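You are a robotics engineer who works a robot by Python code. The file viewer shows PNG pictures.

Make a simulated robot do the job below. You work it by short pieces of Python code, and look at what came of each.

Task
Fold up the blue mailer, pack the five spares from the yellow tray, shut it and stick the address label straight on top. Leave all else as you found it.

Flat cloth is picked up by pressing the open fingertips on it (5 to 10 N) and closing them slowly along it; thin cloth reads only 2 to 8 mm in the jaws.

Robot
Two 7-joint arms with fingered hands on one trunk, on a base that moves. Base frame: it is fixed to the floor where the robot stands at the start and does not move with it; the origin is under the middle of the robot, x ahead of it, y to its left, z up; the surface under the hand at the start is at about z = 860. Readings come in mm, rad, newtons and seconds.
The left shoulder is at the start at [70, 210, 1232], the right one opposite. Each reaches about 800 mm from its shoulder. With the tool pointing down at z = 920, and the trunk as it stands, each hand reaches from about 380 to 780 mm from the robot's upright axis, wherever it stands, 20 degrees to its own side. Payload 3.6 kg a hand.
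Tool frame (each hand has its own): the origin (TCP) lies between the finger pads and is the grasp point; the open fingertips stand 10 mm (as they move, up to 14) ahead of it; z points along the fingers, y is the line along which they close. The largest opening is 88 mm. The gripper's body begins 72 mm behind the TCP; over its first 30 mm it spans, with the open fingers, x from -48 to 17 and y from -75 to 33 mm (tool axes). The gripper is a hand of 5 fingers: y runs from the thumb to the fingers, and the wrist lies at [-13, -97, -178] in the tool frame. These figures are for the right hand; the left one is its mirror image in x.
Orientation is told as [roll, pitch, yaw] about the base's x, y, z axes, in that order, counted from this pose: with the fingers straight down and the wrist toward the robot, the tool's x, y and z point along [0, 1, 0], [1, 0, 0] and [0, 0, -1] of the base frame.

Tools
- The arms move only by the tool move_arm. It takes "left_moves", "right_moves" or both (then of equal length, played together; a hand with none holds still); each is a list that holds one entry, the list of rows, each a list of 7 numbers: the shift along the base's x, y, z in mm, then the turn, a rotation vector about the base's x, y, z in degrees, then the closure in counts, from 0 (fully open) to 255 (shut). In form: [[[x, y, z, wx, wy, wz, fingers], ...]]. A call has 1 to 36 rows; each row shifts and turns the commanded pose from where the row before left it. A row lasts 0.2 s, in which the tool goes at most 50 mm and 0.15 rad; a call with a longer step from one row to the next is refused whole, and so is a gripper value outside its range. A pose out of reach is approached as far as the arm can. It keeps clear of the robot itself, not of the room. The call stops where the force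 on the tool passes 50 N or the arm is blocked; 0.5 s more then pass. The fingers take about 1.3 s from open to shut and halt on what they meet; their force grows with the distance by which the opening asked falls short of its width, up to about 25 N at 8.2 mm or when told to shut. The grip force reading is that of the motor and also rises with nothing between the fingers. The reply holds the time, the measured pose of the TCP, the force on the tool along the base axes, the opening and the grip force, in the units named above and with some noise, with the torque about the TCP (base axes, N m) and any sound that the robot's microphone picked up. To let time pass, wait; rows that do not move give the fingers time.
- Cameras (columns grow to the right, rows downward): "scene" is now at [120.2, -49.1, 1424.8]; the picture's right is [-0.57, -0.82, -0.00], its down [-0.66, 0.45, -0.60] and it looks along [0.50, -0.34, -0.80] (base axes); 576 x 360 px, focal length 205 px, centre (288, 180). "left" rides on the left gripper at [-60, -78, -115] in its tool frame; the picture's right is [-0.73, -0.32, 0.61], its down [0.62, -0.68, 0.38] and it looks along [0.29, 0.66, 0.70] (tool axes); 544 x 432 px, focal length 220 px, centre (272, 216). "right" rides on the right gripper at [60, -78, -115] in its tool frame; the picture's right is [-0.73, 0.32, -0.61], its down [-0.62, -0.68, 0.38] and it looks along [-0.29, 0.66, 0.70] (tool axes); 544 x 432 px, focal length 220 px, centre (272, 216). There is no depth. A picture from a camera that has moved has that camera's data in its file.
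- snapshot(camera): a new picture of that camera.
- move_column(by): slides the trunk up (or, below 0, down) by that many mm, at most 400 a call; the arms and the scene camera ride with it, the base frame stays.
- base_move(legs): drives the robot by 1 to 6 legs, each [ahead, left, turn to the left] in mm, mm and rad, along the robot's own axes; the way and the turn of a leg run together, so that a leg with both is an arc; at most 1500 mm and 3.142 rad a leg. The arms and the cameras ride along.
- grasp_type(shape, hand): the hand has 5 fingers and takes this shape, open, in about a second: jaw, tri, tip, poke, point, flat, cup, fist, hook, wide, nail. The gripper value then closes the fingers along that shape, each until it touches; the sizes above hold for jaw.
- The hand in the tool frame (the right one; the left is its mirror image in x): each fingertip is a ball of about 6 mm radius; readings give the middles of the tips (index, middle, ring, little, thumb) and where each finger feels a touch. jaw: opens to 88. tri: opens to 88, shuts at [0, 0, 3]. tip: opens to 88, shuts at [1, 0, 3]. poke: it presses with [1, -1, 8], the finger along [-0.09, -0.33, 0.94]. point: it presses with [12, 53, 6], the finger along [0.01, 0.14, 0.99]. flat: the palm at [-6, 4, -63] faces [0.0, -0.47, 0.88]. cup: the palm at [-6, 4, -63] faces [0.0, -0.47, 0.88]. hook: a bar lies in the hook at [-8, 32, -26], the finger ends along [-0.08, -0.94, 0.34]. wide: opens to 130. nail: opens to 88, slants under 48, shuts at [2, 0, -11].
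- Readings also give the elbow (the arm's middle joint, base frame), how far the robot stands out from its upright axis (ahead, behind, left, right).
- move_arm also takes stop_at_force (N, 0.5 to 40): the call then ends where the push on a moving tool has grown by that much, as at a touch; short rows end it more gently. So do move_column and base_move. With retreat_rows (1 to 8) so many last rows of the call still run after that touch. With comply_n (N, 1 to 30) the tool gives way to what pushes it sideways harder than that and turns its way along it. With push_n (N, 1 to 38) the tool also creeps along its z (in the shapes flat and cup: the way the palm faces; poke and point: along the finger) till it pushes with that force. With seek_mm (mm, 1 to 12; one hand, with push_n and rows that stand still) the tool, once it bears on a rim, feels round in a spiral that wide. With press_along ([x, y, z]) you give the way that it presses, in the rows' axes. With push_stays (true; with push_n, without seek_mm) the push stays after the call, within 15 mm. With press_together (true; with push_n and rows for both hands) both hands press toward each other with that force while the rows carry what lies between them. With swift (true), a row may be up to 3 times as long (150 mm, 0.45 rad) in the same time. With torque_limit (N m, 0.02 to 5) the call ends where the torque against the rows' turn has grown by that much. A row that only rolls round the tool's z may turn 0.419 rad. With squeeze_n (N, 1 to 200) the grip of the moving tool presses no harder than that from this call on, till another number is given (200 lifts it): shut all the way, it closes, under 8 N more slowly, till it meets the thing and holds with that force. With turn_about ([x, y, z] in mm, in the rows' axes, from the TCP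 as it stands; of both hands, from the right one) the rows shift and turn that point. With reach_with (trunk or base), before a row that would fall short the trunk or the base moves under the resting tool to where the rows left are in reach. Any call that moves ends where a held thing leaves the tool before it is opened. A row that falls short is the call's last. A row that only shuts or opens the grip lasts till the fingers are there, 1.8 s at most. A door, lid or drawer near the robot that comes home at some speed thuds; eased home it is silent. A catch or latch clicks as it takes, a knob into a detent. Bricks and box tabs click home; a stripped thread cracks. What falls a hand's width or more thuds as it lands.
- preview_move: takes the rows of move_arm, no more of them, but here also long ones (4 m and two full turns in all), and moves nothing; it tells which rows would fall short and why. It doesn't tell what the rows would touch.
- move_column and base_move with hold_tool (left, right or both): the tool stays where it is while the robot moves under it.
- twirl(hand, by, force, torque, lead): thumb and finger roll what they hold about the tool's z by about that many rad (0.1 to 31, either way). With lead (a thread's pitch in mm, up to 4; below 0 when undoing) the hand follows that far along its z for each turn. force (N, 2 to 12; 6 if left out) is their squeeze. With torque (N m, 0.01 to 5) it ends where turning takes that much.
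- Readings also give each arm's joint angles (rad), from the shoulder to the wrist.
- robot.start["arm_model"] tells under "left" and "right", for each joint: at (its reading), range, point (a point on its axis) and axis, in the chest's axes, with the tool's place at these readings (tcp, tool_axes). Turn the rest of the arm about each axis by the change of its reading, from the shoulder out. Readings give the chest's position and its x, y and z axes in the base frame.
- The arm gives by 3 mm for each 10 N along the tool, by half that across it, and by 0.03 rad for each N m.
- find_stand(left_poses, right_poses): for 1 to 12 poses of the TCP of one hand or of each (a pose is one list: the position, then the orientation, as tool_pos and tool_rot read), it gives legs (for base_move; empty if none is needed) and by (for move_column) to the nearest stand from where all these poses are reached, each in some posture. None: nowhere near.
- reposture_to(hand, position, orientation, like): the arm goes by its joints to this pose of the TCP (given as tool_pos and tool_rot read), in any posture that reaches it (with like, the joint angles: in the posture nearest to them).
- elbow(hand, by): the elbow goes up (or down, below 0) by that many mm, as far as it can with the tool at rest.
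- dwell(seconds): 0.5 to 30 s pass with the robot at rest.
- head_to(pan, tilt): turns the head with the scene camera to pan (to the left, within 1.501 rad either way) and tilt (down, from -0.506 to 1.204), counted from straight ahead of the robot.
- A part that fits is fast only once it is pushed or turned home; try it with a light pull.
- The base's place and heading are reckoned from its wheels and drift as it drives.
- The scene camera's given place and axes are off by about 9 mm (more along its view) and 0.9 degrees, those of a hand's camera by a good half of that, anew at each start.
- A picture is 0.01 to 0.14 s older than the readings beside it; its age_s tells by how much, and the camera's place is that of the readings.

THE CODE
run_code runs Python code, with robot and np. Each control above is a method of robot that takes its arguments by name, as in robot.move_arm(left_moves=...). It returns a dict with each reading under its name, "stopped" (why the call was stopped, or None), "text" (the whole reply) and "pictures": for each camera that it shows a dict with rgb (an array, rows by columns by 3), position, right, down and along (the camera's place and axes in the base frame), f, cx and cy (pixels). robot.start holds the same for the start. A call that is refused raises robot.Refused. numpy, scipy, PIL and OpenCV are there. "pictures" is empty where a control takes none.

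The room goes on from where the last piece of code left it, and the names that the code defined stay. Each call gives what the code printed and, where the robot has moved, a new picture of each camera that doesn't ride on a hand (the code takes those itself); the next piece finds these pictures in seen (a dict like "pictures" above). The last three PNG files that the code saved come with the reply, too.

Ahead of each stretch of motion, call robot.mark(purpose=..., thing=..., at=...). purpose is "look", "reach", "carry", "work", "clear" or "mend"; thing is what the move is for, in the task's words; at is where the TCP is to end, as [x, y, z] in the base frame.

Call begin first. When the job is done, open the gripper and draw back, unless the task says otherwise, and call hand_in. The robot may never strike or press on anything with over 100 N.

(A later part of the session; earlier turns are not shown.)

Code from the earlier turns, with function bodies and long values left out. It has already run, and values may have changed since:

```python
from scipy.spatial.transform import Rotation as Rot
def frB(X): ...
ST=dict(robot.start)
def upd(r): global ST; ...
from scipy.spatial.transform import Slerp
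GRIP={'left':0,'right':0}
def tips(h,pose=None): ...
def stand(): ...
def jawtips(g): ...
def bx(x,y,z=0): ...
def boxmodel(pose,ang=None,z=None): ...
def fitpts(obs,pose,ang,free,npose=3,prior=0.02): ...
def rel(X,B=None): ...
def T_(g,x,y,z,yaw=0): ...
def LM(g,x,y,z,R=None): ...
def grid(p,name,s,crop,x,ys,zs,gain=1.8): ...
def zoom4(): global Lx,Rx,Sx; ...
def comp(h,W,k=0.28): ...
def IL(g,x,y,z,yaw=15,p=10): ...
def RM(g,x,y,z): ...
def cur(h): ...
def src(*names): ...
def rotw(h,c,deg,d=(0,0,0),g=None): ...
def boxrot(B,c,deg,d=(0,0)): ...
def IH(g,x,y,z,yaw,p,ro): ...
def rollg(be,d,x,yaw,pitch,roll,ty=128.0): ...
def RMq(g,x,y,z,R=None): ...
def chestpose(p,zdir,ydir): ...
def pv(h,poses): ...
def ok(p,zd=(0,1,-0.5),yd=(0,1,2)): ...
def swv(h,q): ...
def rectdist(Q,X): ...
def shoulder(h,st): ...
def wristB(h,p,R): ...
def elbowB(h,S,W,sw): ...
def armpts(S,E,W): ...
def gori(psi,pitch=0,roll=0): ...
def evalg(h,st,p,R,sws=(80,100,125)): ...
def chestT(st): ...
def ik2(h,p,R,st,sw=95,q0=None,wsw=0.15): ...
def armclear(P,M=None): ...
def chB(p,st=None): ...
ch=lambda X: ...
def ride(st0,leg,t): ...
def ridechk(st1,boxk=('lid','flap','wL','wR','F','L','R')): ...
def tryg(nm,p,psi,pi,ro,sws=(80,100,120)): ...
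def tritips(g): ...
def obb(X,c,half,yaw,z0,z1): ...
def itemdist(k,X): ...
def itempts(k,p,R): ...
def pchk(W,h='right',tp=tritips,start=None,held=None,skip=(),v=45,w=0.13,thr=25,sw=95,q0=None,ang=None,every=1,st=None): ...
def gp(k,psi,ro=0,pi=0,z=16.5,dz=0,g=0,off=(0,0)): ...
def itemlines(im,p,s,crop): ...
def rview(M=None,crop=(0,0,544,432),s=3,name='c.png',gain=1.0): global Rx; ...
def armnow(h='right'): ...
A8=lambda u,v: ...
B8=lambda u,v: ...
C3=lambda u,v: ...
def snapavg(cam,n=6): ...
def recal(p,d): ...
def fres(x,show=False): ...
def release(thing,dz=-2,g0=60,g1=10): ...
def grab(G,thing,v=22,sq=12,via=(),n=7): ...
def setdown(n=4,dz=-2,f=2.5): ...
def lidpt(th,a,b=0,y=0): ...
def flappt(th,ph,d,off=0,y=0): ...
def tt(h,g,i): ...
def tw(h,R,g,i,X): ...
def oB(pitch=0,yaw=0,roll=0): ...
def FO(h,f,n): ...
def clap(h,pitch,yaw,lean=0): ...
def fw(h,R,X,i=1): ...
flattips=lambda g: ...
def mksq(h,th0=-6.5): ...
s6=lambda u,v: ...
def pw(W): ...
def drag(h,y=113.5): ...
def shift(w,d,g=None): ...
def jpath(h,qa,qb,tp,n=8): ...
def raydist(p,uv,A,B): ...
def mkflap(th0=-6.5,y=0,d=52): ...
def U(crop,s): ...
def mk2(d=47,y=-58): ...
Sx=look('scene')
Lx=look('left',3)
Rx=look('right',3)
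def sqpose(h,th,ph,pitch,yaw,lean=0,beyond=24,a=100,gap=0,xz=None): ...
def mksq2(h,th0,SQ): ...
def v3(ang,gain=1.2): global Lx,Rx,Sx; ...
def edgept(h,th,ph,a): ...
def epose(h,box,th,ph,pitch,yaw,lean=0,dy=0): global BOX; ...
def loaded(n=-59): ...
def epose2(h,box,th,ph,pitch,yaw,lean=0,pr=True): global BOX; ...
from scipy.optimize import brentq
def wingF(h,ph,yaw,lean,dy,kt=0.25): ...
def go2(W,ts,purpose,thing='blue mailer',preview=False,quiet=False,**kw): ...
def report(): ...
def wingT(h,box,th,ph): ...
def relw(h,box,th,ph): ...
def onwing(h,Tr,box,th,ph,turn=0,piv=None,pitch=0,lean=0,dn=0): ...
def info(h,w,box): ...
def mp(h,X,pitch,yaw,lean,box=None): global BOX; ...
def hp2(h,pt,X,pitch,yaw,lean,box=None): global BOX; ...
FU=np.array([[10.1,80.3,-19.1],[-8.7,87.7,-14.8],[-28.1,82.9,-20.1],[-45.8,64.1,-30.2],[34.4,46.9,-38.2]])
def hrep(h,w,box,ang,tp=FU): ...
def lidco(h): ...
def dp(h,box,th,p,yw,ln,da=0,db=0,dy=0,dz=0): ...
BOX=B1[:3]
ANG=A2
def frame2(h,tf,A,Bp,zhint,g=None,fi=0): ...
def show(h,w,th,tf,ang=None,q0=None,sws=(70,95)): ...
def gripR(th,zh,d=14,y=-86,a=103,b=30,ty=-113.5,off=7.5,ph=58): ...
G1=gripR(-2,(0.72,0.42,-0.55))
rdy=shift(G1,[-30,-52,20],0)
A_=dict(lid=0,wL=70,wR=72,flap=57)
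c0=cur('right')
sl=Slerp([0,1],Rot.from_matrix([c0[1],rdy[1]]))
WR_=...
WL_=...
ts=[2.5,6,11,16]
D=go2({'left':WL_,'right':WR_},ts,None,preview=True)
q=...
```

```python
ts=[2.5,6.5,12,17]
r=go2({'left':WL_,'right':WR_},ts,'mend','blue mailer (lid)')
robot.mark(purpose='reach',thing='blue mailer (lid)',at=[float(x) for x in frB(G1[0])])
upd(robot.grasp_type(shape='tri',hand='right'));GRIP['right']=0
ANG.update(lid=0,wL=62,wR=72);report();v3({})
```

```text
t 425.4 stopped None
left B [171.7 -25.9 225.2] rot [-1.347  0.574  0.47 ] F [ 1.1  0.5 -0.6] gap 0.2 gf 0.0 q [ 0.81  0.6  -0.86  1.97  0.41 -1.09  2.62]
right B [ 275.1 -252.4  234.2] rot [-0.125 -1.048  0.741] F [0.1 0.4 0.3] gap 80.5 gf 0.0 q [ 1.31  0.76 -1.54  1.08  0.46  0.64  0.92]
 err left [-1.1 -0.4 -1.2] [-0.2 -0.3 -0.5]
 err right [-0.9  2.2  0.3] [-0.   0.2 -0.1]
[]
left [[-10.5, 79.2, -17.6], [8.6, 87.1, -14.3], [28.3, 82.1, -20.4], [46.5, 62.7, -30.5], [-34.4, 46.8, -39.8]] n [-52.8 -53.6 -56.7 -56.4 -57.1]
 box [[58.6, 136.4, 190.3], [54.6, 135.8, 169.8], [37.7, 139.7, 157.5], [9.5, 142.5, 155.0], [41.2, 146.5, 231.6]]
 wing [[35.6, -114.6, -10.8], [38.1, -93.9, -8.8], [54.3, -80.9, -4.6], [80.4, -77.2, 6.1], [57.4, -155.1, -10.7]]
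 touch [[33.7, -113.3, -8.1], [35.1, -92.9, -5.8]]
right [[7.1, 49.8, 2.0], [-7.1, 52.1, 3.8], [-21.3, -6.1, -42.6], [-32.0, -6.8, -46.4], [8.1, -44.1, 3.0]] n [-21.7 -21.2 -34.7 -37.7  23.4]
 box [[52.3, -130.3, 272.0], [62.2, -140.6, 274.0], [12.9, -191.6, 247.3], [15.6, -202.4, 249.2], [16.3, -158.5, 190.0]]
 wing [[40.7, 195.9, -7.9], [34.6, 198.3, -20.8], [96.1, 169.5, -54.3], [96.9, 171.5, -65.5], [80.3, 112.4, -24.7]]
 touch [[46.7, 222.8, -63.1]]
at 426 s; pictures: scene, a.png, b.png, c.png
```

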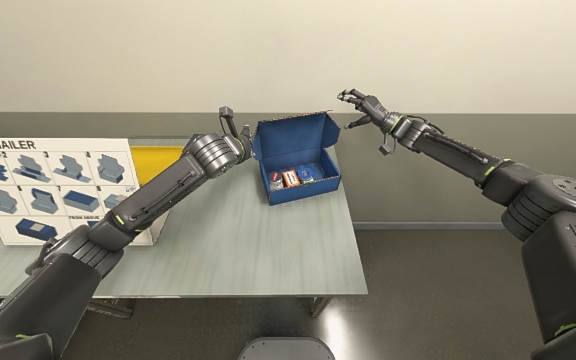

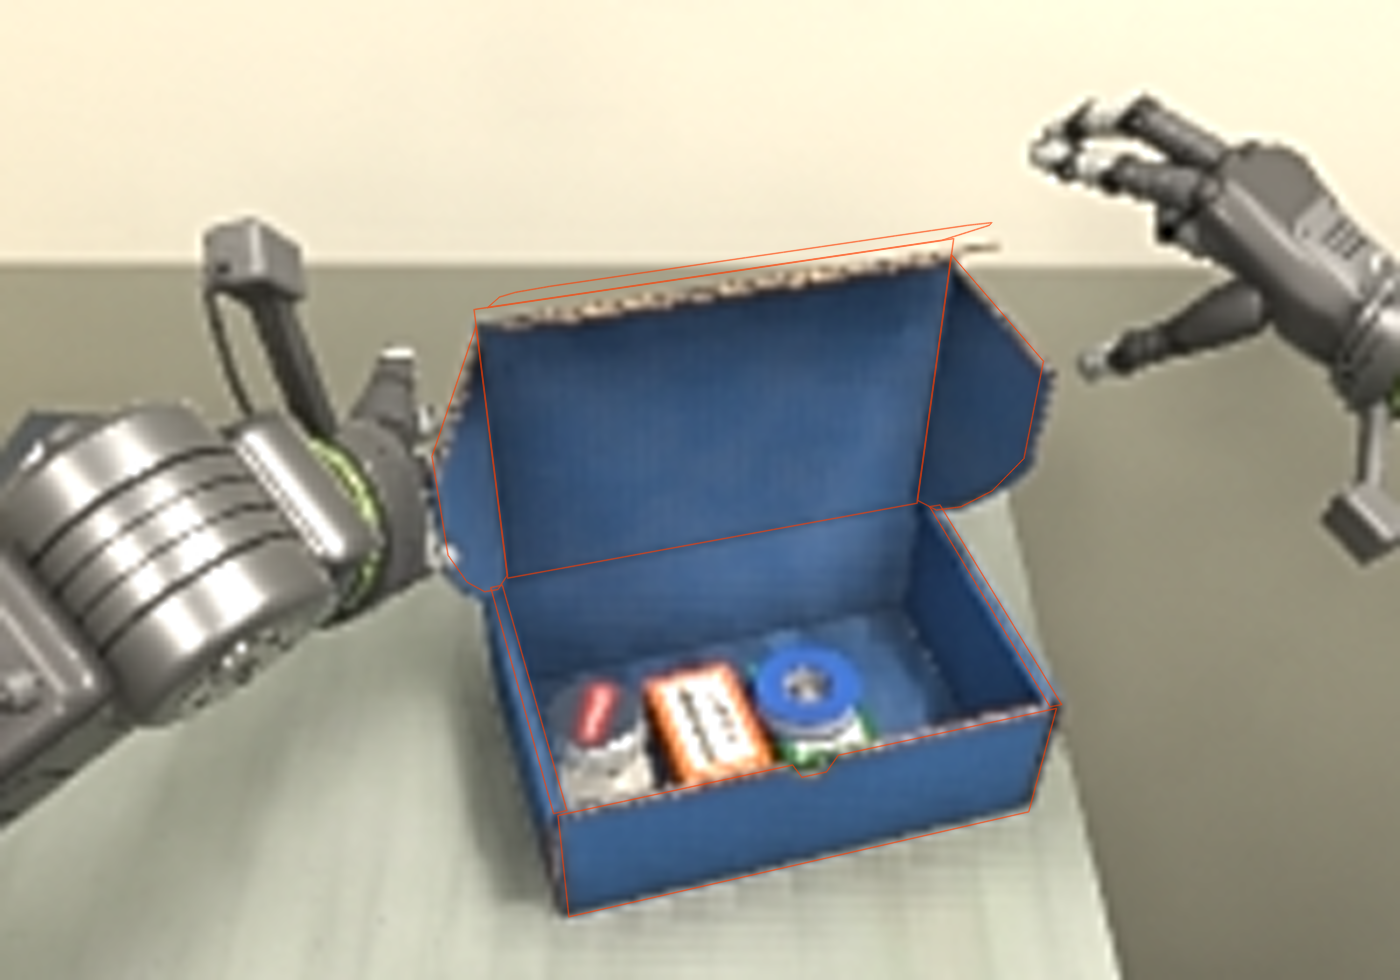

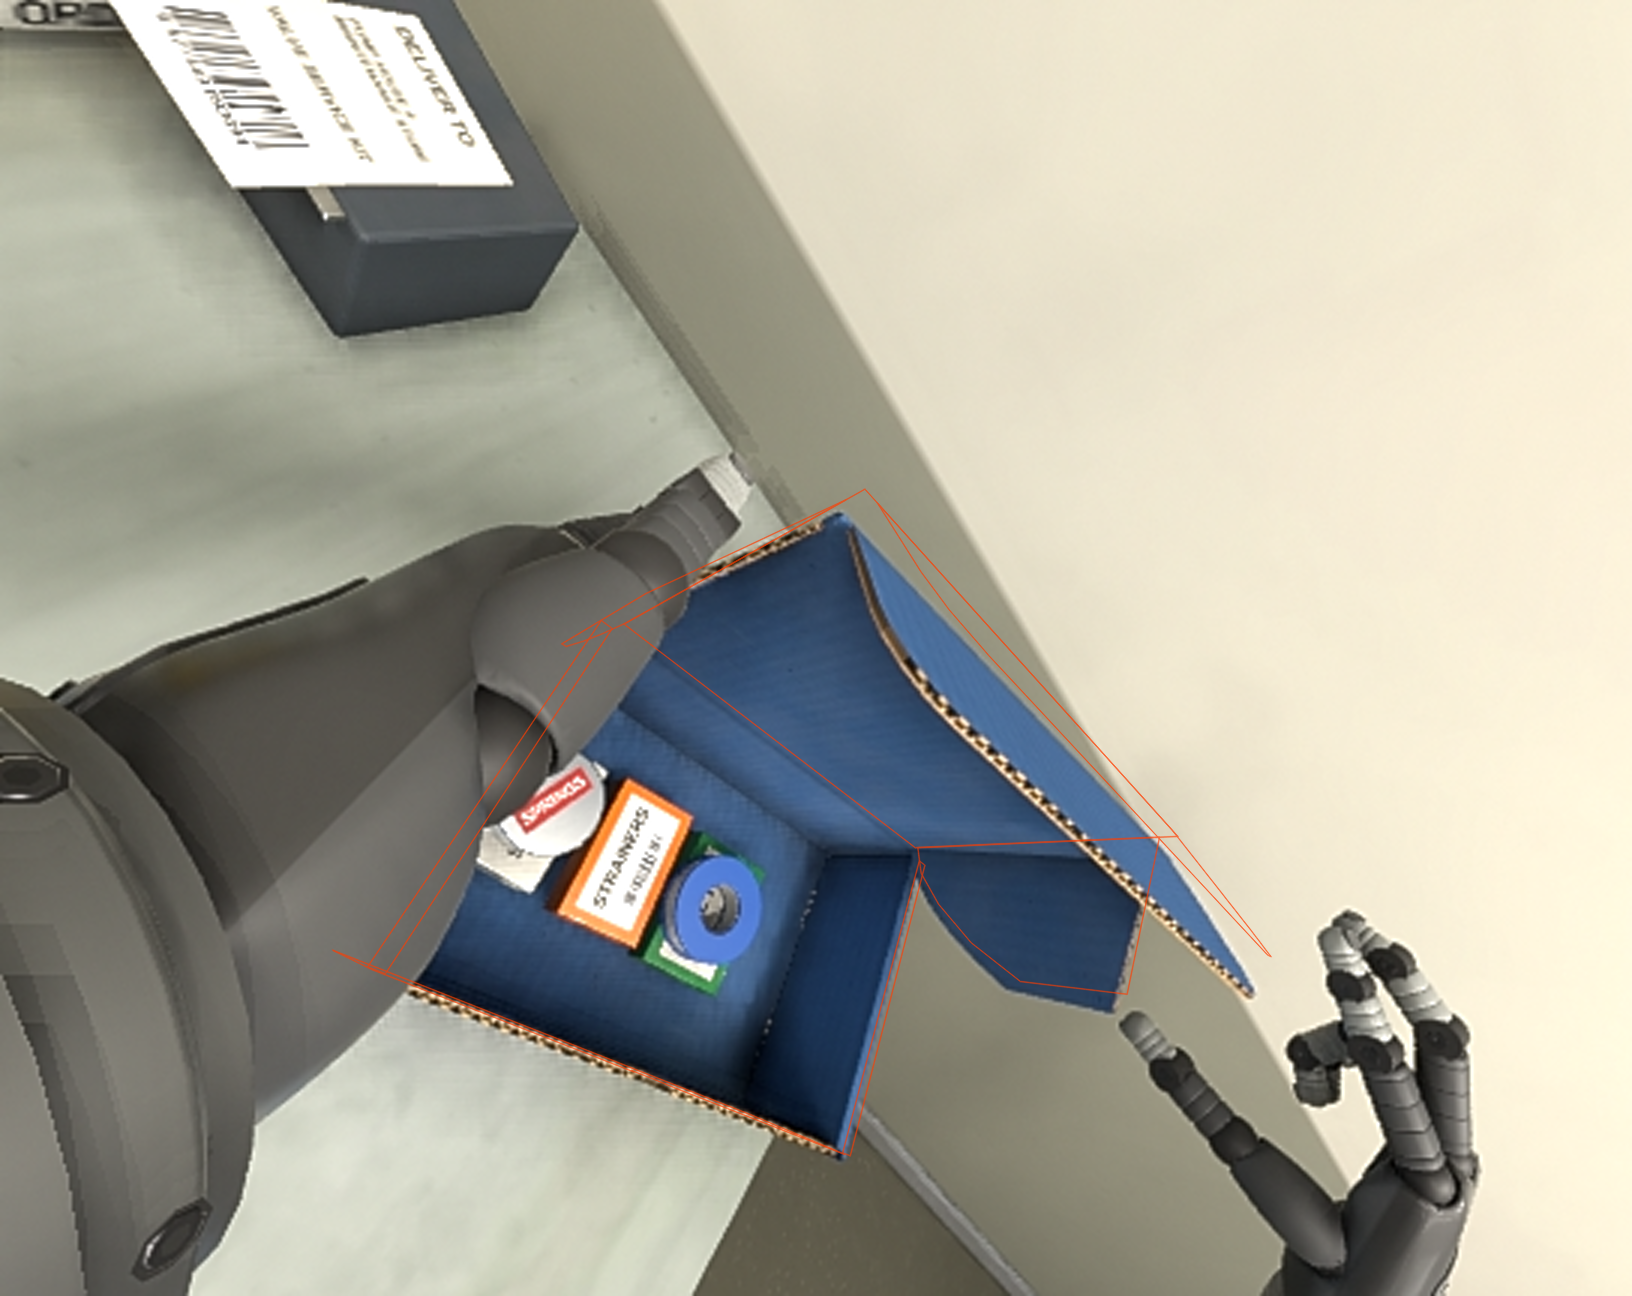

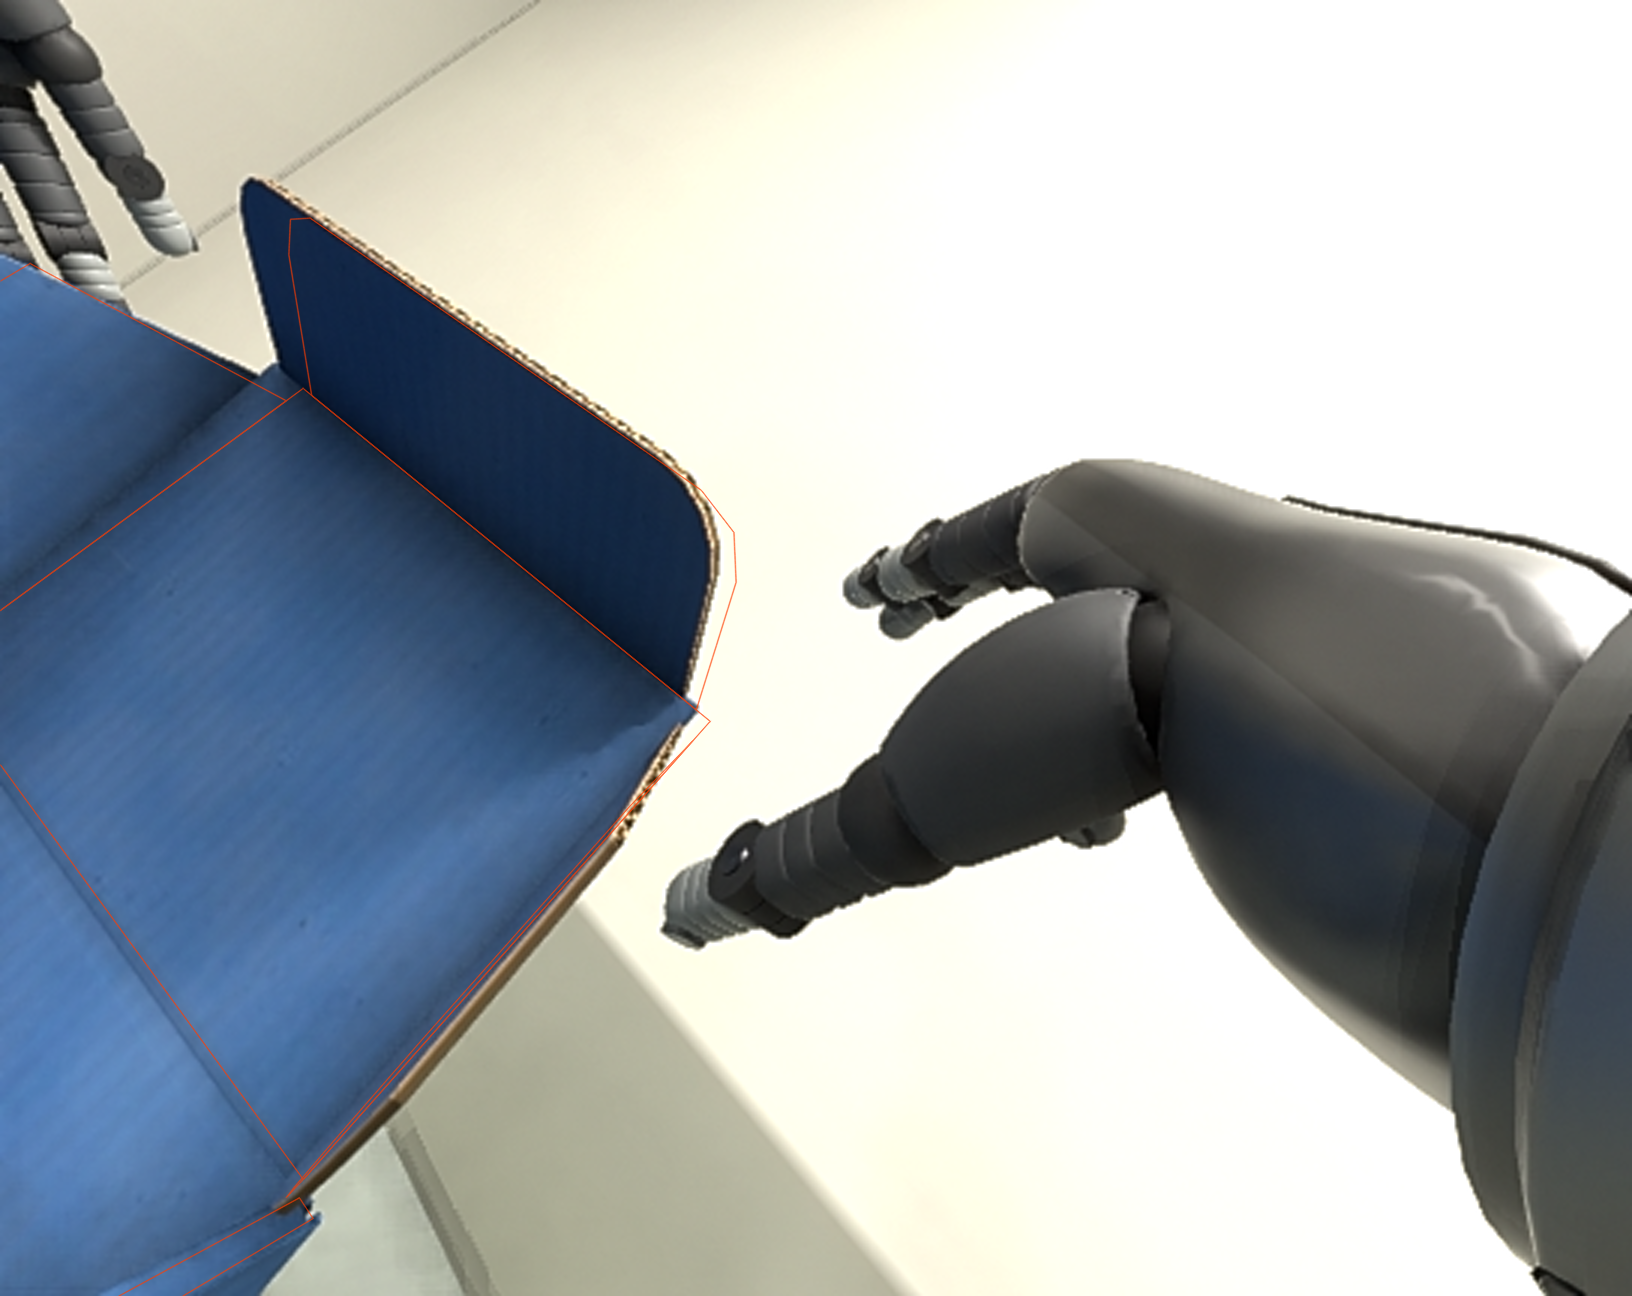

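```python
a_=U((190,75),7);c_=U((0,0),3)
obs=[(Sx,'base',3,a_(560,915)),(Sx,'base',2,a_(1035,800)),(Sx,'lid',1,a_(473,325)),(Sx,'F',(76,-116),a_(555,815)),(Sx,'F',(76,116),a_(1050,698)),(Sx,'wL',5,a_(432,468)),(Sx,'wR',5,a_(1055,378)),(Sx,'wR',4,a_(1033,468)),
(Lx,'lid',1,c_(838,513)),(Lx,'F',(76,116),c_(838,1155)),(Lx,'wR',5,c_(1116,1013)),(Lx,'wR',4,c_(1008,990)),(Lx,'flap',4,c_(1250,995)),
(Rx,'lid',2,c_(697,710)),(Rx,'lid',1,c_(277,364)),(Rx,'wR',5,c_(618,840)),(Rx,'wR',4,c_(398,1100)),(Rx,'flap',3,c_(275,188))]
B1,A2=fitpts(obs,BOX,{**ANG,'lid':3},['lid','flap','wR','wL'])
BOX=B1[:3];ANG=A2;th0=ANG['lid']-2.5;report()
for h in('left','right'):info(h,cur(h),BOX)
def tt2(g):
    T=tritips(g).copy();T[4,0]+=4;return T
def gripR(th,zh,d=14,y=-86,a=103,b=30,ty=-113.5,off=7.5,ph=58):
    return frame2('right',tt2,flappt(th,ph,d,off,y),lidpt(th,a,b,ty),zh)
for th,zh,a,b in((th0,(0.72,0.42,-0.55),103,28),(12,(0.78,0.38,-0.5),104,31),(24,(0.82,0.33,-0.46),106,35),(37,(0.85,0.28,-0.42),108,40)):
    w=gripR(th,zh,a=a,b=b,ph=58 if th<5 else 66);show('right',w,th,tt2,{'flap':58 if th<5 else 66},sws=(85,))
```

```text
pose [ 200.7 -113.    15.1    0.     0.     0. ] {'B': 87.5, 'lid': 5.1, 'eBR': 90.0, 'wR': 66.4, 'iR': 92.0, 'F': 92.0, 'eBL': 90.0, 'eFR': 90.0, 'R': 90.0, 'sR': 88.0, 'eFL': 90.0, 'L': 90.5, 'sL': 88.0, 'iL': 91.0, 'wL': 60.9, 'flap': 52.7} res [0.2 1.8 0.5 1.1 1.9 1.6 0.6 0.4 4.4 1.7 1.1 2.2 4.4 0.7 0.8 1.9 4.1 2.8]
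left [[-10.5, 79.2, -17.6], [8.6, 87.1, -14.3], [28.3, 82.1, -20.4], [46.5, 62.7, -30.5], [-34.4, 46.8, -39.8]] n [-52.8 -53.6 -56.7 -56.4 -57.1]
 box [[56.5, 135.3, 190.3], [52.5, 134.7, 169.8], [35.6, 138.5, 157.5], [7.4, 141.1, 155.0], [39.0, 145.4, 231.6]]
 wing [[28.1, -116.6, -13.1], [32.1, -96.2, -10.2], [49.2, -84.7, -5.1], [75.2, -83.6, 6.4], [46.6, -158.6, -14.3]]
 touch [[26.2, -115.3, -10.5], [29.2, -95.1, -7.3]]
right [[7.1, 49.8, 2.0], [-7.1, 52.1, 3.8], [-21.3, -6.1, -42.6], [-32.0, -6.8, -46.4], [8.1, -44.1, 3.0]] n [-21.7 -21.2 -34.7 -37.7  23.4]
 box [[52.0, -131.4, 272.0], [62.0, -141.7, 274.0], [13.0, -192.9, 247.3], [15.8, -203.8, 249.2], [16.1, -159.8, 190.0]]
 wing [[25.9, 198.4, -11.8], [20.7, 199.9, -25.3], [87.2, 175.5, -52.2], [89.0, 177.3, -63.3], [73.5, 118.1, -22.1]]
 touch [[34.7, 224.1, -67.2]]
left pitch 35 yaw 10 nz -5 [[56, 135, 190], [53, 135, 170], [36, 139, 157], [7, 141, 155], [39, 145, 232]]
right pitch -32 yaw 36 nz 58 [[52, -131, 272], [62, -142, 274], [13, -193, 247], [16, -204, 249], [16, -160, 190]]
right 2.622478318299839 g88 [  57. -105.  209.] y [0.26 0.37 0.89] z [ 0.77  0.49 -0.42]
   {'flap:index': -2, 'wR:thumb': -1}
     [ 1.19  0.58 -1.41  0.88  0.37  0.77  0.82] 0 [0.65 6.  ] 85 {'card': 620}
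right 12 g93 [  33. -105.  203.] y [0.13 0.38 0.92] z [ 0.82  0.47 -0.31]
   {'flap:index': 0, 'wR:thumb': -1}
     [ 1.12  0.64 -1.39  0.99  0.49  0.83  0.58] 0 [0.58 6.  ] 85 {'card': 624}
right 24 g93 [   6. -105.  191.] y [0.01 0.38 0.93] z [ 0.86  0.47 -0.2 ]
   {'flap:index': 0, 'wR:thumb': 0}
     [ 1.03  0.67 -1.36  1.04  0.56  0.95  0.38] 0 [0.46 6.  ] 85 {'card': 629}
right 37 g92 [ -21. -105.  170.] y [-0.12  0.38  0.92] z [ 0.88  0.48 -0.08]
   {'flap:index': 0, 'flap:middle': 4, 'wR:thumb': 0}
     [ 0.94  0.66 -1.33  1.    0.57  1.13  0.25] 0 [0.29 6.  ] 85 {'card': 635}
at 426 s; pictures: none, as the robot has not moved
```

```python
MT={h:np.array(ST[h+'_fingertips'][1]) for h in('left','right')}
G1=gripR(th0+1,(0.72,0.42,-0.55),a=103,b=30,ph=55,off=7.0)
WR_=[shift(G1,[2,-22,9],G1[2]-25),G1]+[gripR(th,zh,a=a,b=b,ph=64,off=5.5,ty=ty) for th,zh,a,b,ty in((13,(0.78,0.38,-0.5),105,34,-113),(23,(0.82,0.33,-0.46),107,39,-112.5),(33,(0.85,0.28,-0.42),110,44,-112.5))]
WL_=[mp('left',(49,129,170),35,6,5)]+[mp('left',lidpt(th,97,37,110.5),p,yw,5) for th,p,yw in((th0+1,35,5),(13,33,5),(23,32,5.5),(33,32,6))]
for w,l,th in zip(WR_,WL_,(th0,th0+1,13,23,33)):
    show('right',w,th,tt2,{'flap':53 if th<5 else 64,'wR':66 if th==th0 else 98},sws=(85,));info('left',l,BOX)
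ts=[3.5,6.5,9,11,13]
go2({'left':WL_,'right':WR_},ts,None,preview=True);
```

```text
right 2.622478318299839 g61 [  56. -127.  218.] y [0.27 0.36 0.89] z [ 0.76  0.48 -0.43]
   {'wR:thumb': 4}
     [ 1.21  0.59 -1.4   0.85  0.32  0.79  0.89] 0 [0.62 6.  ] 85 {'card': 640}
left pitch 35 yaw 9 nz -5 [[53, 130, 191], [49, 129, 170], [32, 133, 158], [4, 135, 155], [36, 139, 232]]
right 3.622478318299839 g86 [  54. -105.  209.] y [0.27 0.36 0.89] z [ 0.76  0.48 -0.43]
   {'flap:index': -5, 'wR:thumb': -1}
     [ 1.19  0.6  -1.41  0.93  0.37  0.73  0.82] 0 [0.68 6.  ] 85 {'card': 619}
left pitch 35 yaw 8 nz -5 [[41, 111, 190], [37, 110, 169], [20, 114, 157], [-8, 116, 155], [23, 121, 231]]
right 13 g97 [  30. -104.  202.] y [0.17 0.38 0.91] z [ 0.82  0.46 -0.34]
   {'flap:index': -2, 'flap:middle': 3, 'wR:thumb': -1}
     [ 1.11  0.67 -1.38  1.05  0.5   0.77  0.57] 0 [0.64 6.  ] 85 {'card': 622}
left pitch 33 yaw 8 nz -5 [[25, 111, 182], [22, 110, 161], [5, 114, 148], [-23, 116, 145], [6, 121, 222]]
right 23 g96 [   6. -104.  191.] y [0.09 0.37 0.93] z [ 0.86  0.43 -0.25]
   {'flap:index': -2, 'flap:middle': 2, 'wR:thumb': -1}
     [ 1.02  0.72 -1.35  1.15  0.61  0.82  0.36] 0 [0.59 6.  ] 85 {'card': 623}
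left pitch 32 yaw 9 nz -5 [[11, 111, 170], [8, 110, 150], [-8, 114, 137], [-36, 116, 133], [-9, 121, 211]]
right 33 g96 [ -16. -104.  176.] y [0.01 0.37 0.93] z [ 0.9   0.41 -0.18]
   {'flap:index': -2, 'flap:middle': 2, 'wR:thumb': 0}
     [ 0.94  0.74 -1.33  1.19  0.66  0.9   0.2 ] 0 [0.51 6.  ] 85 {'card': 624}
left pitch 32 yaw 9 nz -5 [[-1, 111, 157], [-4, 110, 136], [-20, 114, 123], [-48, 117, 119], [-20, 121, 197]]
every row is in reach
at 426 s; pictures: scene
```

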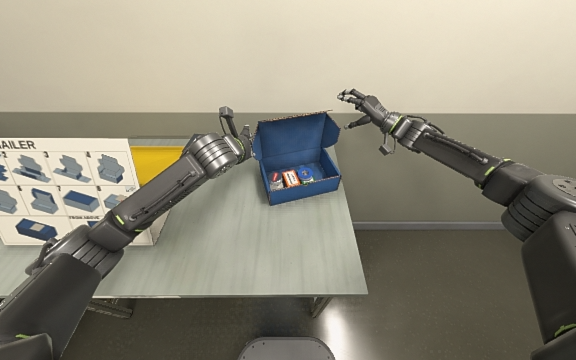

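```python
r=go2({'left':WL_[:2],'right':WR_[:2]},[4,7],'work','blue mailer (lid wings)')
ANG.update(lid=th0+3.5,wL=96,wR=98,flap=57);report();v3({})
```

```text
t 428.3 stopped None
left B [165.1 -52.2 223.8] rot [-1.341  0.575  0.5  ] F [-0.1  2.8  0.2] gap 0.2 gf 0.1 q [ 0.81  0.51 -0.88  1.98  0.32 -1.17  2.66]
right B [ 280.7 -200.3  212.9] rot [-0.331 -1.1    0.977] F [ 0.8 -2.1  1.5] gap 59.1 gf 0.0 q [ 1.22  0.61 -1.47  0.96  0.45  0.72  0.78]
 err left [ 0.6  2.2 -0.9] [-0.  -0.1  0.4]
 err right [ 0.4 -0.5  0.6] [ 0.  -0.1 -0. ]
['left_touch: [[-8.9, 78.2, -14.5], [8.7, 87.5, -11.6], -, -, -]', 'right_touch: [-, -, -, -, [3.6, -34.8, 5.5]]']
left [[-9.7, 80.1, -19.0], [8.7, 89.4, -15.7], [28.3, 82.1, -20.4], [46.5, 62.7, -30.5], [-34.4, 46.8, -39.8]] n [-54.5 -56.  -56.7 -56.4 -57.1]
 box [[41.7, 115.2, 188.0], [39.1, 115.0, 167.3], [20.9, 116.2, 156.1], [-7.4, 118.1, 153.7], [24.2, 123.0, 230.3]]
 wing [[30.4, -115.5, -8.2], [34.2, -95.0, -8.5], [53.0, -85.0, -11.6], [81.0, -84.4, -16.4], [44.2, -158.8, -17.5]]
 touch [[31.4, -115.0, -3.4], [34.8, -95.2, -4.0]]
right [[6.9, 35.1, 2.8], [-6.7, 35.0, 2.3], [-21.8, -5.9, -46.3], [-29.6, -6.9, -52.4], [-2.2, -36.3, 1.2]] n [-14.1 -14.5 -38.1 -43.   18.2]
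 box [[62.2, -85.6, 238.2], [69.7, -96.7, 240.3], [30.2, -146.9, 226.9], [29.8, -156.4, 229.8], [46.8, -119.5, 176.6]]
 wing [[10.8, 164.3, 23.3], [1.7, 165.9, 13.4], [34.6, 155.1, -42.0], [33.5, 158.0, -51.4], [25.1, 103.8, -13.0]]
 touch [[25.9, 102.4, -5.8]]
at 428 s; pictures: scene, a.png, b.png, c.png
```

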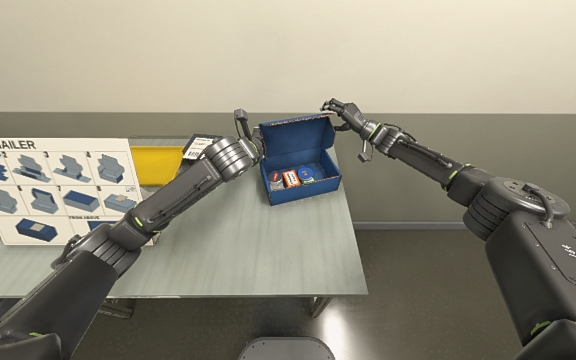

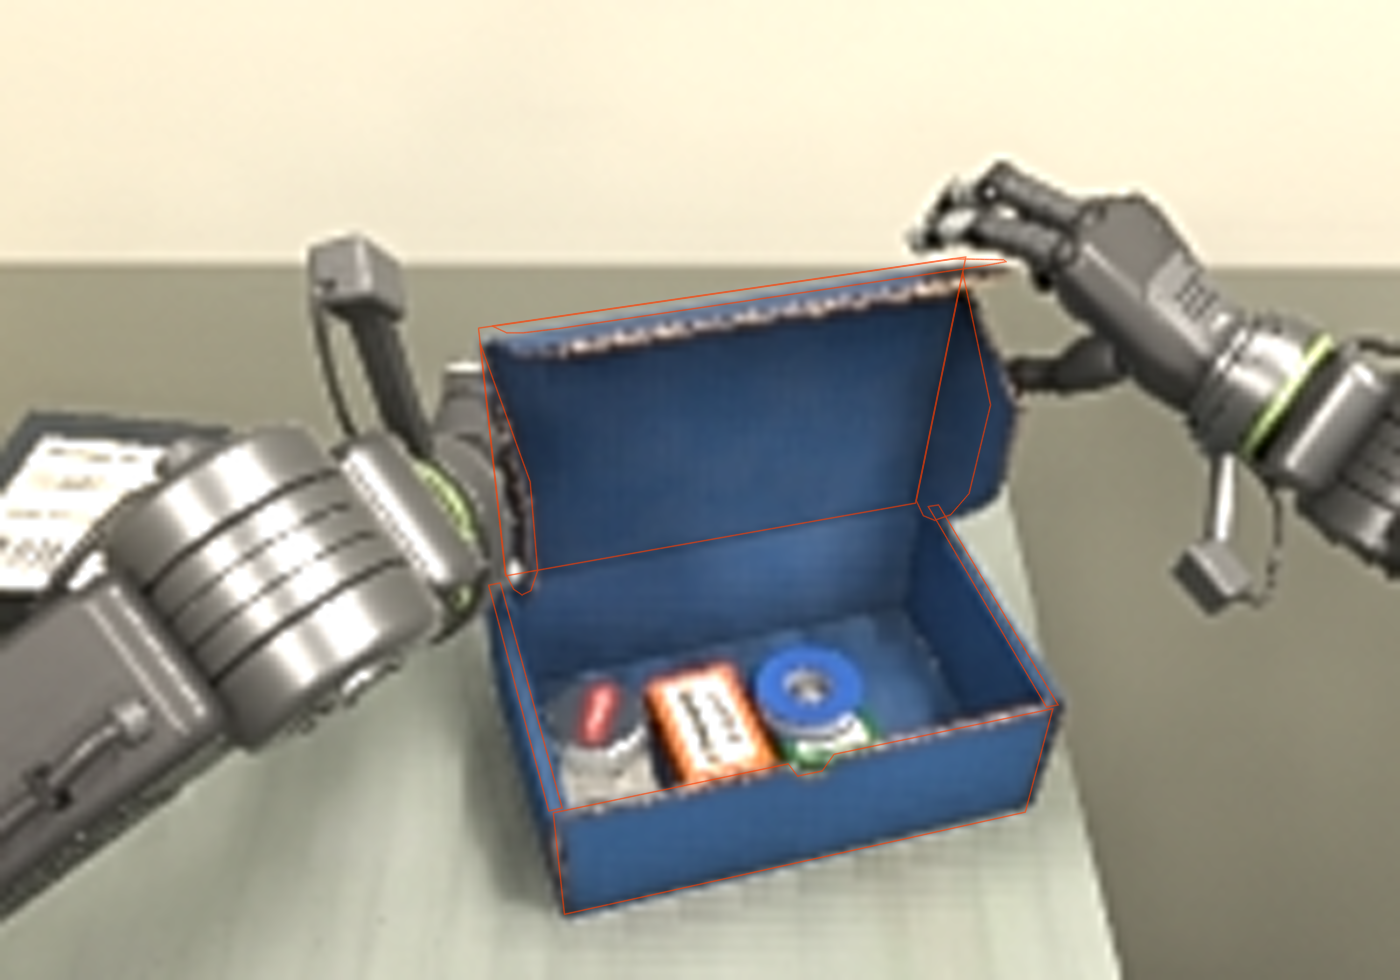

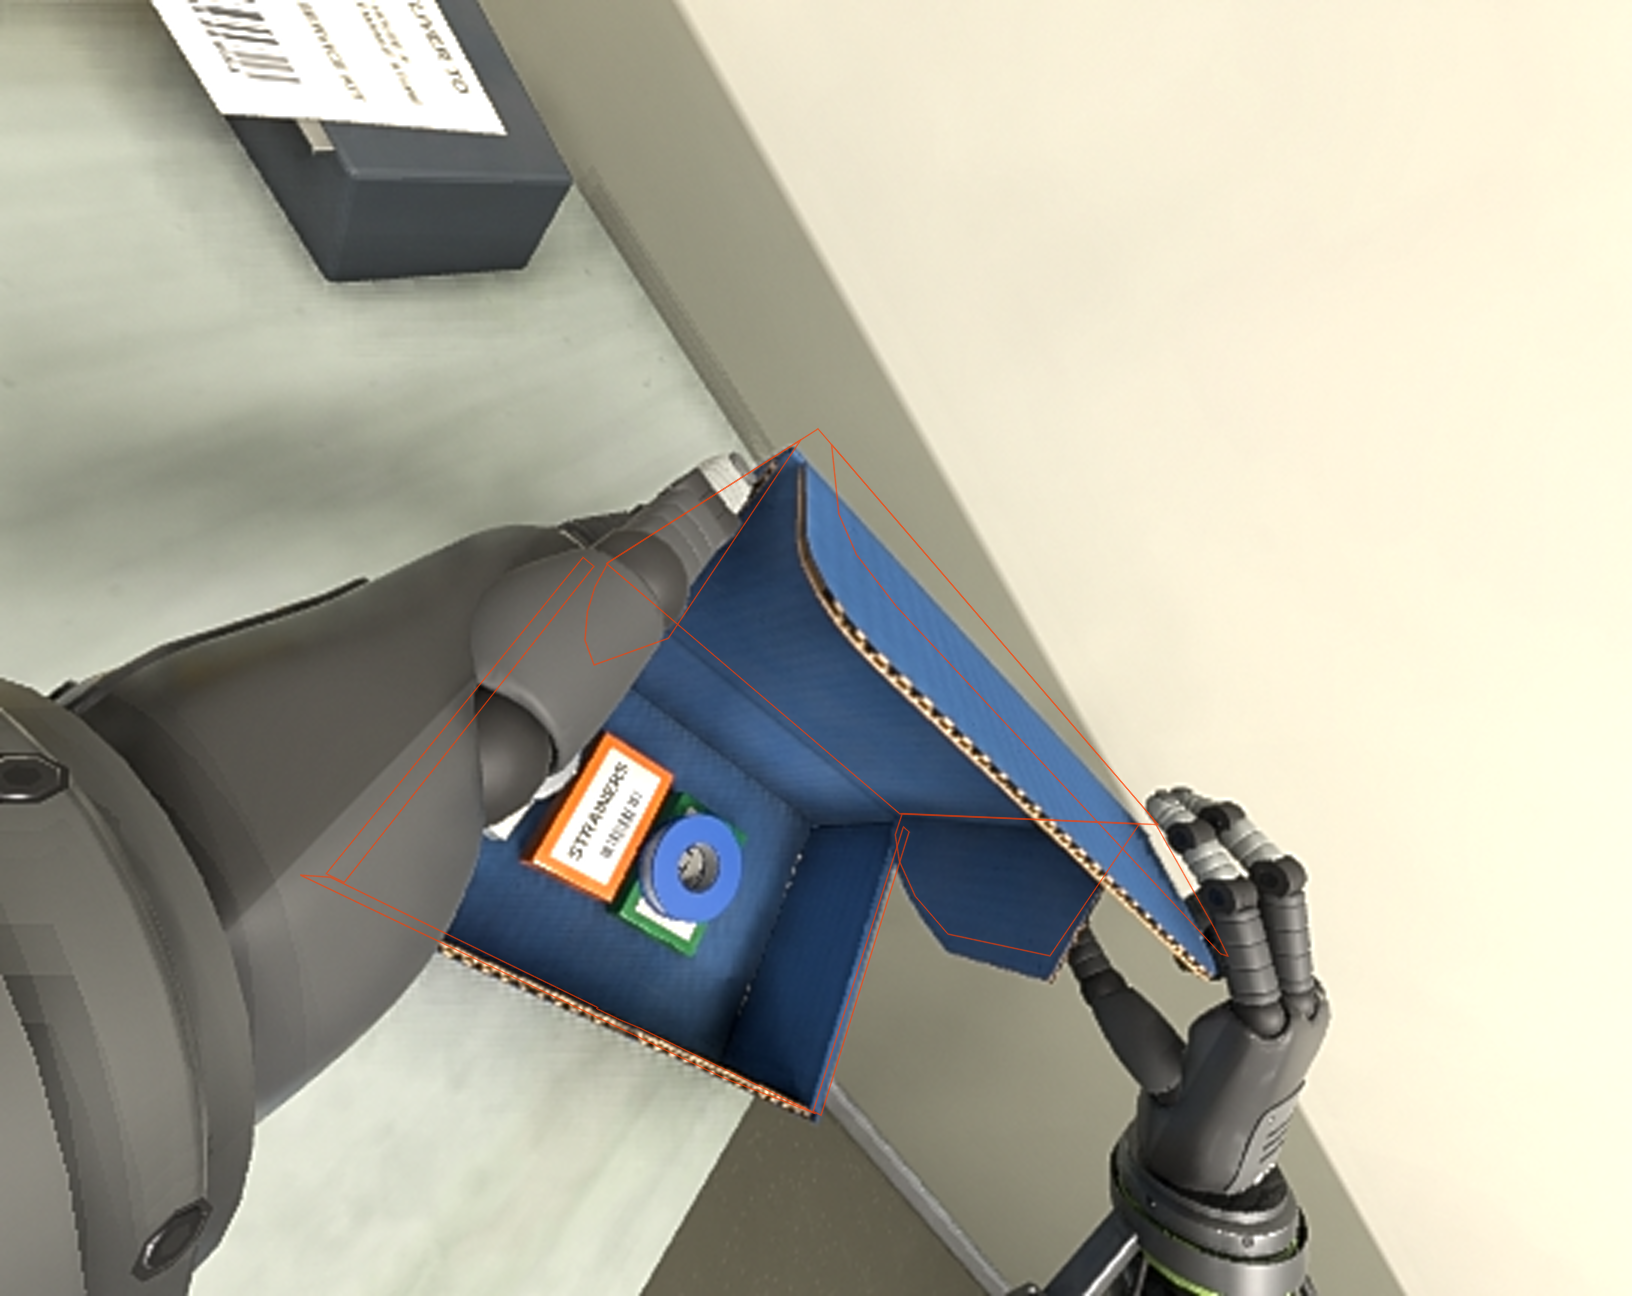

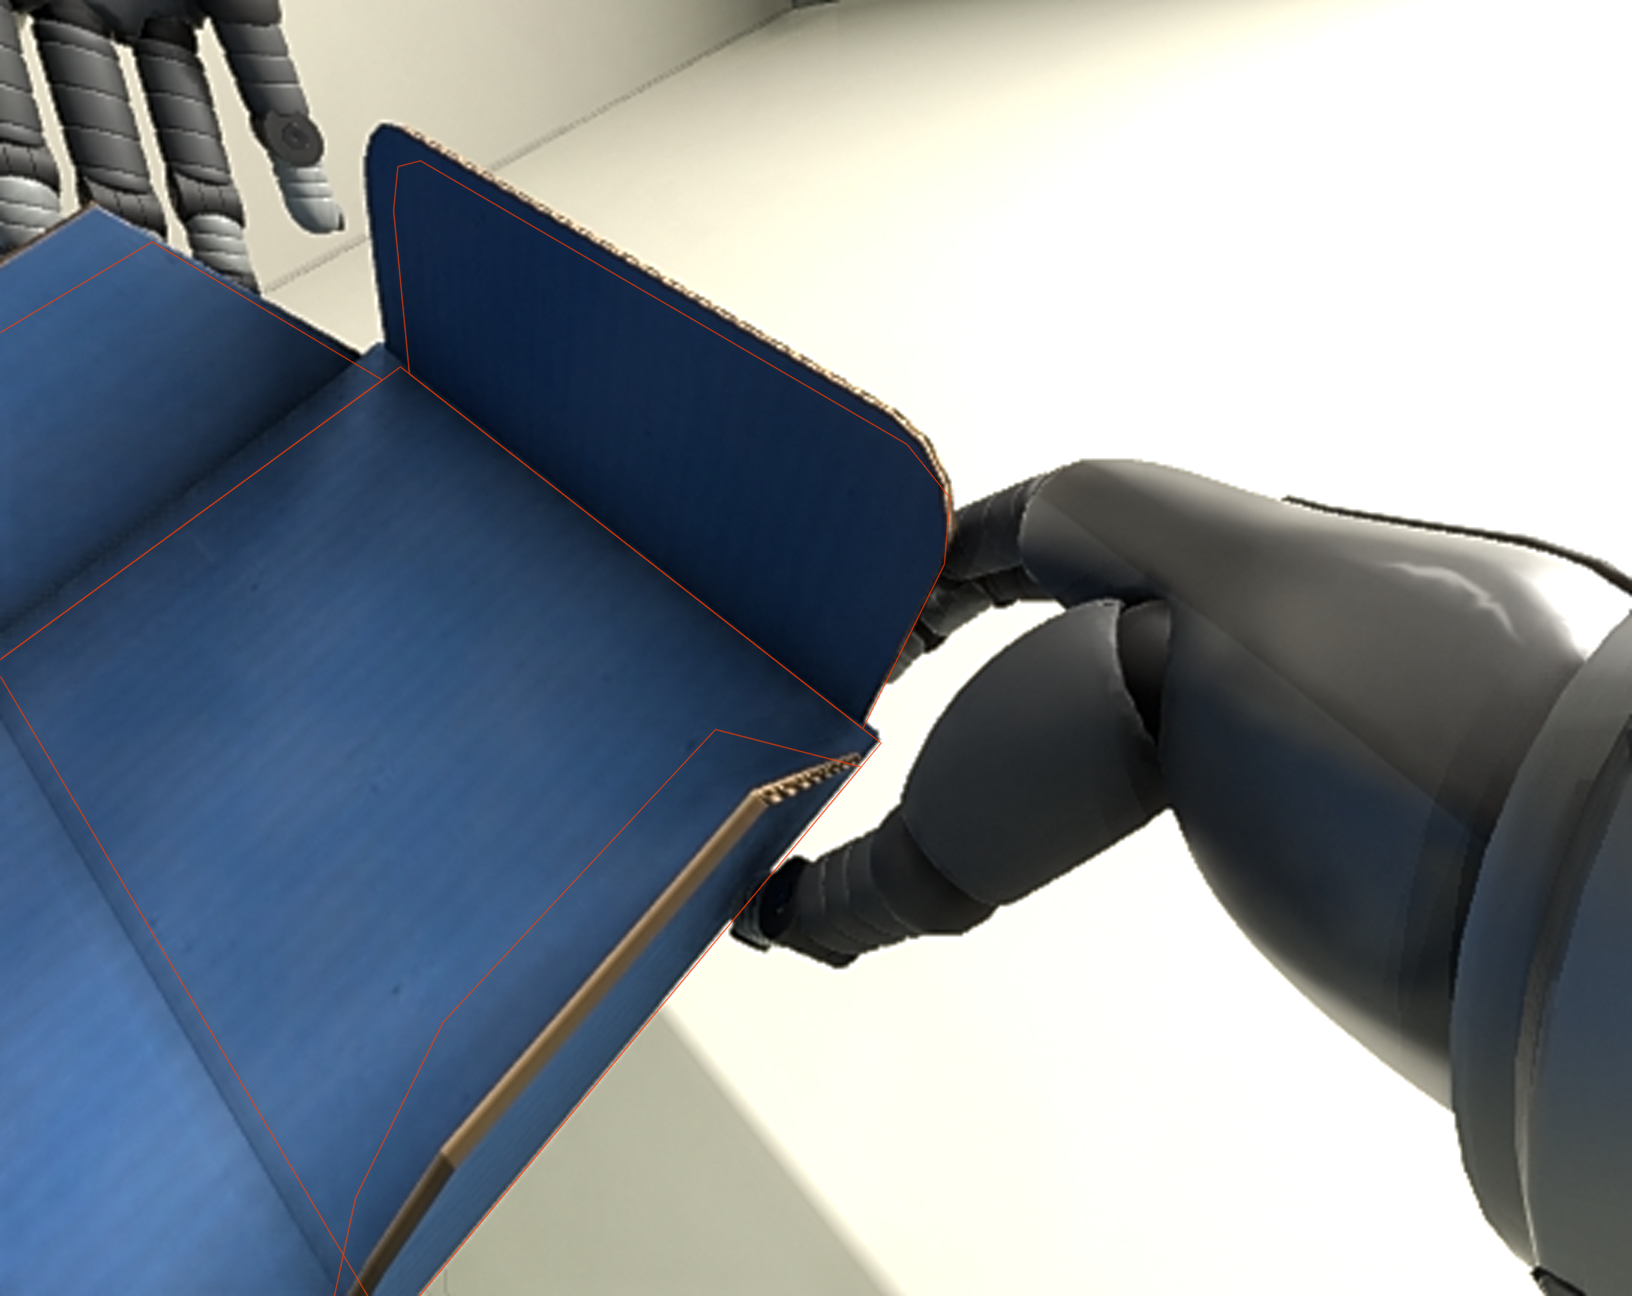

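```python
a_=U((190,75),7);c_=U((0,0),3)
obs=[(Sx,'base',3,a_(562,917)),(Sx,'base',2,a_(1037,805)),(Sx,'lid',1,a_(482,343)),(Sx,'F',(76,-116),a_(557,818)),(Sx,'F',(76,116),a_(1052,702)),(Sx,'wL',5,a_(527,495)),(Sx,'wR',5,a_(1015,402)),(Sx,'wR',4,a_(997,492)),
(Lx,'lid',1,c_(794,448)),(Lx,'F',(76,116),c_(815,1117)),(Lx,'wR',5,c_(1052,982)),(Lx,'wR',4,c_(947,953)),(Lx,'flap',4,c_(1205,976)),
(Rx,'lid',2,c_(878,735)),(Rx,'lid',1,c_(381,342)),(Rx,'wR',5,c_(757,795)),(Rx,'wR',4,c_(447,1160)),(Rx,'wL',5,c_(92,203)),(Rx,'flap',3,c_(408,130))]
B1,A2=fitpts(obs,BOX,{**ANG,'lid':9},['lid','flap','wR','wL'])
BOX=B1[:3];ANG=A2;th0=ANG['lid']-2.5;report()
T=boxmodel(BOX,ANG)['flap'][0];print('on flap',((tips('right')-T[:3,3])@T[:3,:3]).round(1)[:2])
for h in('left','right'):info(h,cur(h),BOX)
```

```text
pose [ 199.9 -113.1   15.6    0.     0.     0. ] {'B': 87.5, 'lid': 9.4, 'eBR': 90.0, 'wR': 86.1, 'iR': 92.0, 'F': 92.0, 'eBL': 90.0, 'eFR': 90.0, 'R': 90.0, 'sR': 88.0, 'eFL': 90.0, 'L': 90.5, 'sL': 88.0, 'iL': 91.0, 'wL': 90.5, 'flap': 51.6} res [0.2 1.2 0.1 1.2 1.4 1.8 2.6 1.3 2.7 2.5 1.3 2.8 6.7 0.9 0.5 1.  8.  1.2
 2.3]
left [[-9.7, 80.1, -19.0], [8.7, 89.4, -15.7], [28.3, 82.1, -20.4], [46.5, 62.7, -30.5], [-34.4, 46.8, -39.8]] n [-54.5 -56.  -56.7 -56.4 -57.1]
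 box [[43.3, 114.8, 188.0], [40.8, 114.6, 167.3], [22.5, 116.0, 156.1], [-5.8, 118.0, 153.7], [25.9, 122.7, 230.3]]
 wing [[22.8, -116.9, -4.8], [27.8, -96.6, -4.7], [47.2, -87.7, -6.2], [75.6, -88.8, -8.6], [34.9, -160.9, -12.9]]
 touch [[23.4, -116.5, 0.1], [28.0, -96.9, -0.2]]
right [[6.9, 35.1, 2.8], [-6.7, 35.0, 2.3], [-21.8, -5.9, -46.3], [-29.6, -6.9, -52.4], [-2.2, -36.3, 1.2]] n [-14.1 -14.5 -38.1 -43.   18.2]
 box [[62.3, -86.1, 238.2], [69.7, -97.3, 240.3], [29.8, -147.2, 226.9], [29.3, -156.7, 229.8], [46.7, -119.9, 176.6]]
 wing [[-3.6, 164.4, 23.9], [-10.5, 165.6, 12.2], [34.0, 157.1, -34.8], [34.8, 160.1, -44.3], [21.5, 105.1, -8.3]]
 touch [[20.8, 103.7, -1.1]]
on flap [[  7.7 -86.1 -12.9]
 [  2.5 -97.3 -18.6]]
left pitch 35 yaw 9 nz -5 [[43, 115, 188], [41, 115, 167], [23, 116, 156], [-6, 118, 154], [26, 123, 230]]
right pitch -36 yaw 42 nz 53 [[62, -86, 238], [70, -97, 240], [30, -147, 227], [29, -157, 230], [47, -120, 177]]
at 428 s; pictures: none, as the robot has not moved
```

```python
def tt2(g):
    T=tritips(g).copy();T[4]+=[-2.2,-0.8,-0.5];T[0]+=[0.9,0.6,0];return T
WR_=[gripR(th,zh,a=a,b=b,ph=ph,off=off,ty=ty) for th,zh,a,b,ty,ph,off in((th0+0.5,(0.74,0.41,-0.53),103,26,-114.3,54,7.5),(15,(0.78,0.38,-0.5),105,31,-113.5,62,5.5),(24,(0.82,0.33,-0.46),107,36,-113,64,5),(34,(0.85,0.28,-0.42),110,42,-113,64,5))]
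WL_=[mp('left',lidpt(th,97,b,110),p,yw,5) for th,p,yw,b in((th0+0.5,35,5,31),(15,33,5,33),(24,32,5.5,34),(34,32,6,35))]
for w,l,th in zip(WR_,WL_,(th0+.5,15,24,34)):
    show('right',w,th,tt2,{'flap':54 if th<9 else 64,'wR':96},sws=(85,))
ts=[2,4.5,6.8,9]
go2({'left':WL_,'right':WR_},ts,None,preview=True)
r=go2({'left':WL_,'right':WR_},ts,'work','blue mailer (lid)')
ANG.update(lid=36.5,wL=97,wR=96,flap=62);report();v3({})
```

```text
right 7.38519234288696 g92 [  46. -103.  206.] y [0.22 0.29 0.93] z [ 0.79  0.51 -0.35]
   {'flap:index': -4, 'wR:thumb': -2}
     [ 1.14  0.6  -1.4   0.93  0.49  0.81  0.72] 0 [0.6 6. ] 85 {'card': 619}
right 15 g104 [  26. -102.  199.] y [0.15 0.3  0.94] z [ 0.82  0.49 -0.29]
   {'flap:index': -2, 'flap:middle': 2, 'wR:thumb': -2}
     [ 1.08  0.65 -1.38  1.03  0.57  0.84  0.56] 0 [0.58 6.  ] 85 {'card': 621}
right 24 g107 [   4. -102.  189.] y [0.08 0.29 0.95] z [ 0.86  0.46 -0.21]
   {'flap:index': -2, 'flap:middle': 0, 'wR:thumb': -2}
     [ 1.    0.69 -1.36  1.11  0.65  0.88  0.38] 0 [0.53 6.  ] 85 {'card': 620}
right 34 g106 [ -18. -102.  174.] y [0.02 0.29 0.96] z [ 0.89  0.43 -0.15]
   {'lid:middle': 4, 'flap:index': -2, 'flap:middle': 0, 'wR:thumb': -1}
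     [ 0.92  0.72 -1.33  1.16  0.71  0.95  0.24] 0 [0.46 6.  ] 85 {'card': 620}
every row is in reach
t 430.8 stopped None
left B [120.2 -66.5 189.8] rot [-1.369  0.529  0.476] F [-1.9  1.5  0.8] gap 0.2 gf 0.2 q [ 0.61  0.48 -0.87  2.08  0.11 -1.16  2.66]
right B [ 208.4 -216.3  180.8] rot [-1.041 -1.283  1.567] F [-1.9 -1.8  4.8] gap 46.9 gf 1.0 q [ 0.88  0.72 -1.24  1.18  0.64  0.92  0.26]
 err left [-1.1 -0.5  1.5] [ 0.1 -0.1  0.2]
 err right [-1.7  0.1  3.5] [ 0.3  0.1 -0.1]
['left_touch: [[-10.0, 80.4, -16.6], [8.3, 87.9, -11.8], -, -, -]', 'right_touch: [[8.1, 27.1, 3.4], [-6.0, 25.1, 3.8], -, -, [2.3, -26.1, 5.6]]']
left [[-9.6, 81.3, -21.5], [9.8, 89.0, -15.9], [28.3, 82.1, -20.4], [46.5, 62.7, -30.5], [-34.4, 46.8, -39.8]] n [-57.3 -55.9 -56.7 -56.4 -57.1]
 box [[-1.6, 115.1, 156.8], [-4.2, 112.3, 135.5], [-20.9, 113.7, 124.2], [-49.0, 116.0, 120.3], [-21.2, 120.6, 198.4]]
 wing [[21.0, -113.7, -7.6], [35.2, -97.5, -6.4], [55.1, -97.4, -10.3], [80.1, -109.9, -15.7], [13.4, -159.1, -12.1]]
 touch [[20.8, -113.1, -2.6], [34.1, -97.8, -2.1]]
right [[7.0, 32.4, 2.6], [-7.5, 30.5, 3.6], [-20.6, -6.0, -48.7], [-30.9, -7.3, -54.0], [-2.1, -27.8, 2.4]] n [-13.  -11.2 -40.1 -44.2  15.2]
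 box [[-19.9, -85.3, 206.0], [-12.4, -97.9, 207.6], [-53.7, -142.0, 183.3], [-53.7, -153.5, 185.3], [-16.9, -110.3, 150.5]]
 wing [[11.9, 164.7, 23.7], [3.6, 161.8, 12.0], [46.5, 164.8, -36.9], [44.2, 166.5, -48.2], [37.7, 117.1, -4.1]]
 touch [[14.8, 160.1, 23.2], [7.2, 157.5, 11.5], [37.6, 116.6, 1.6]]
at 431 s; pictures: scene, a.png, b.png, c.png
```

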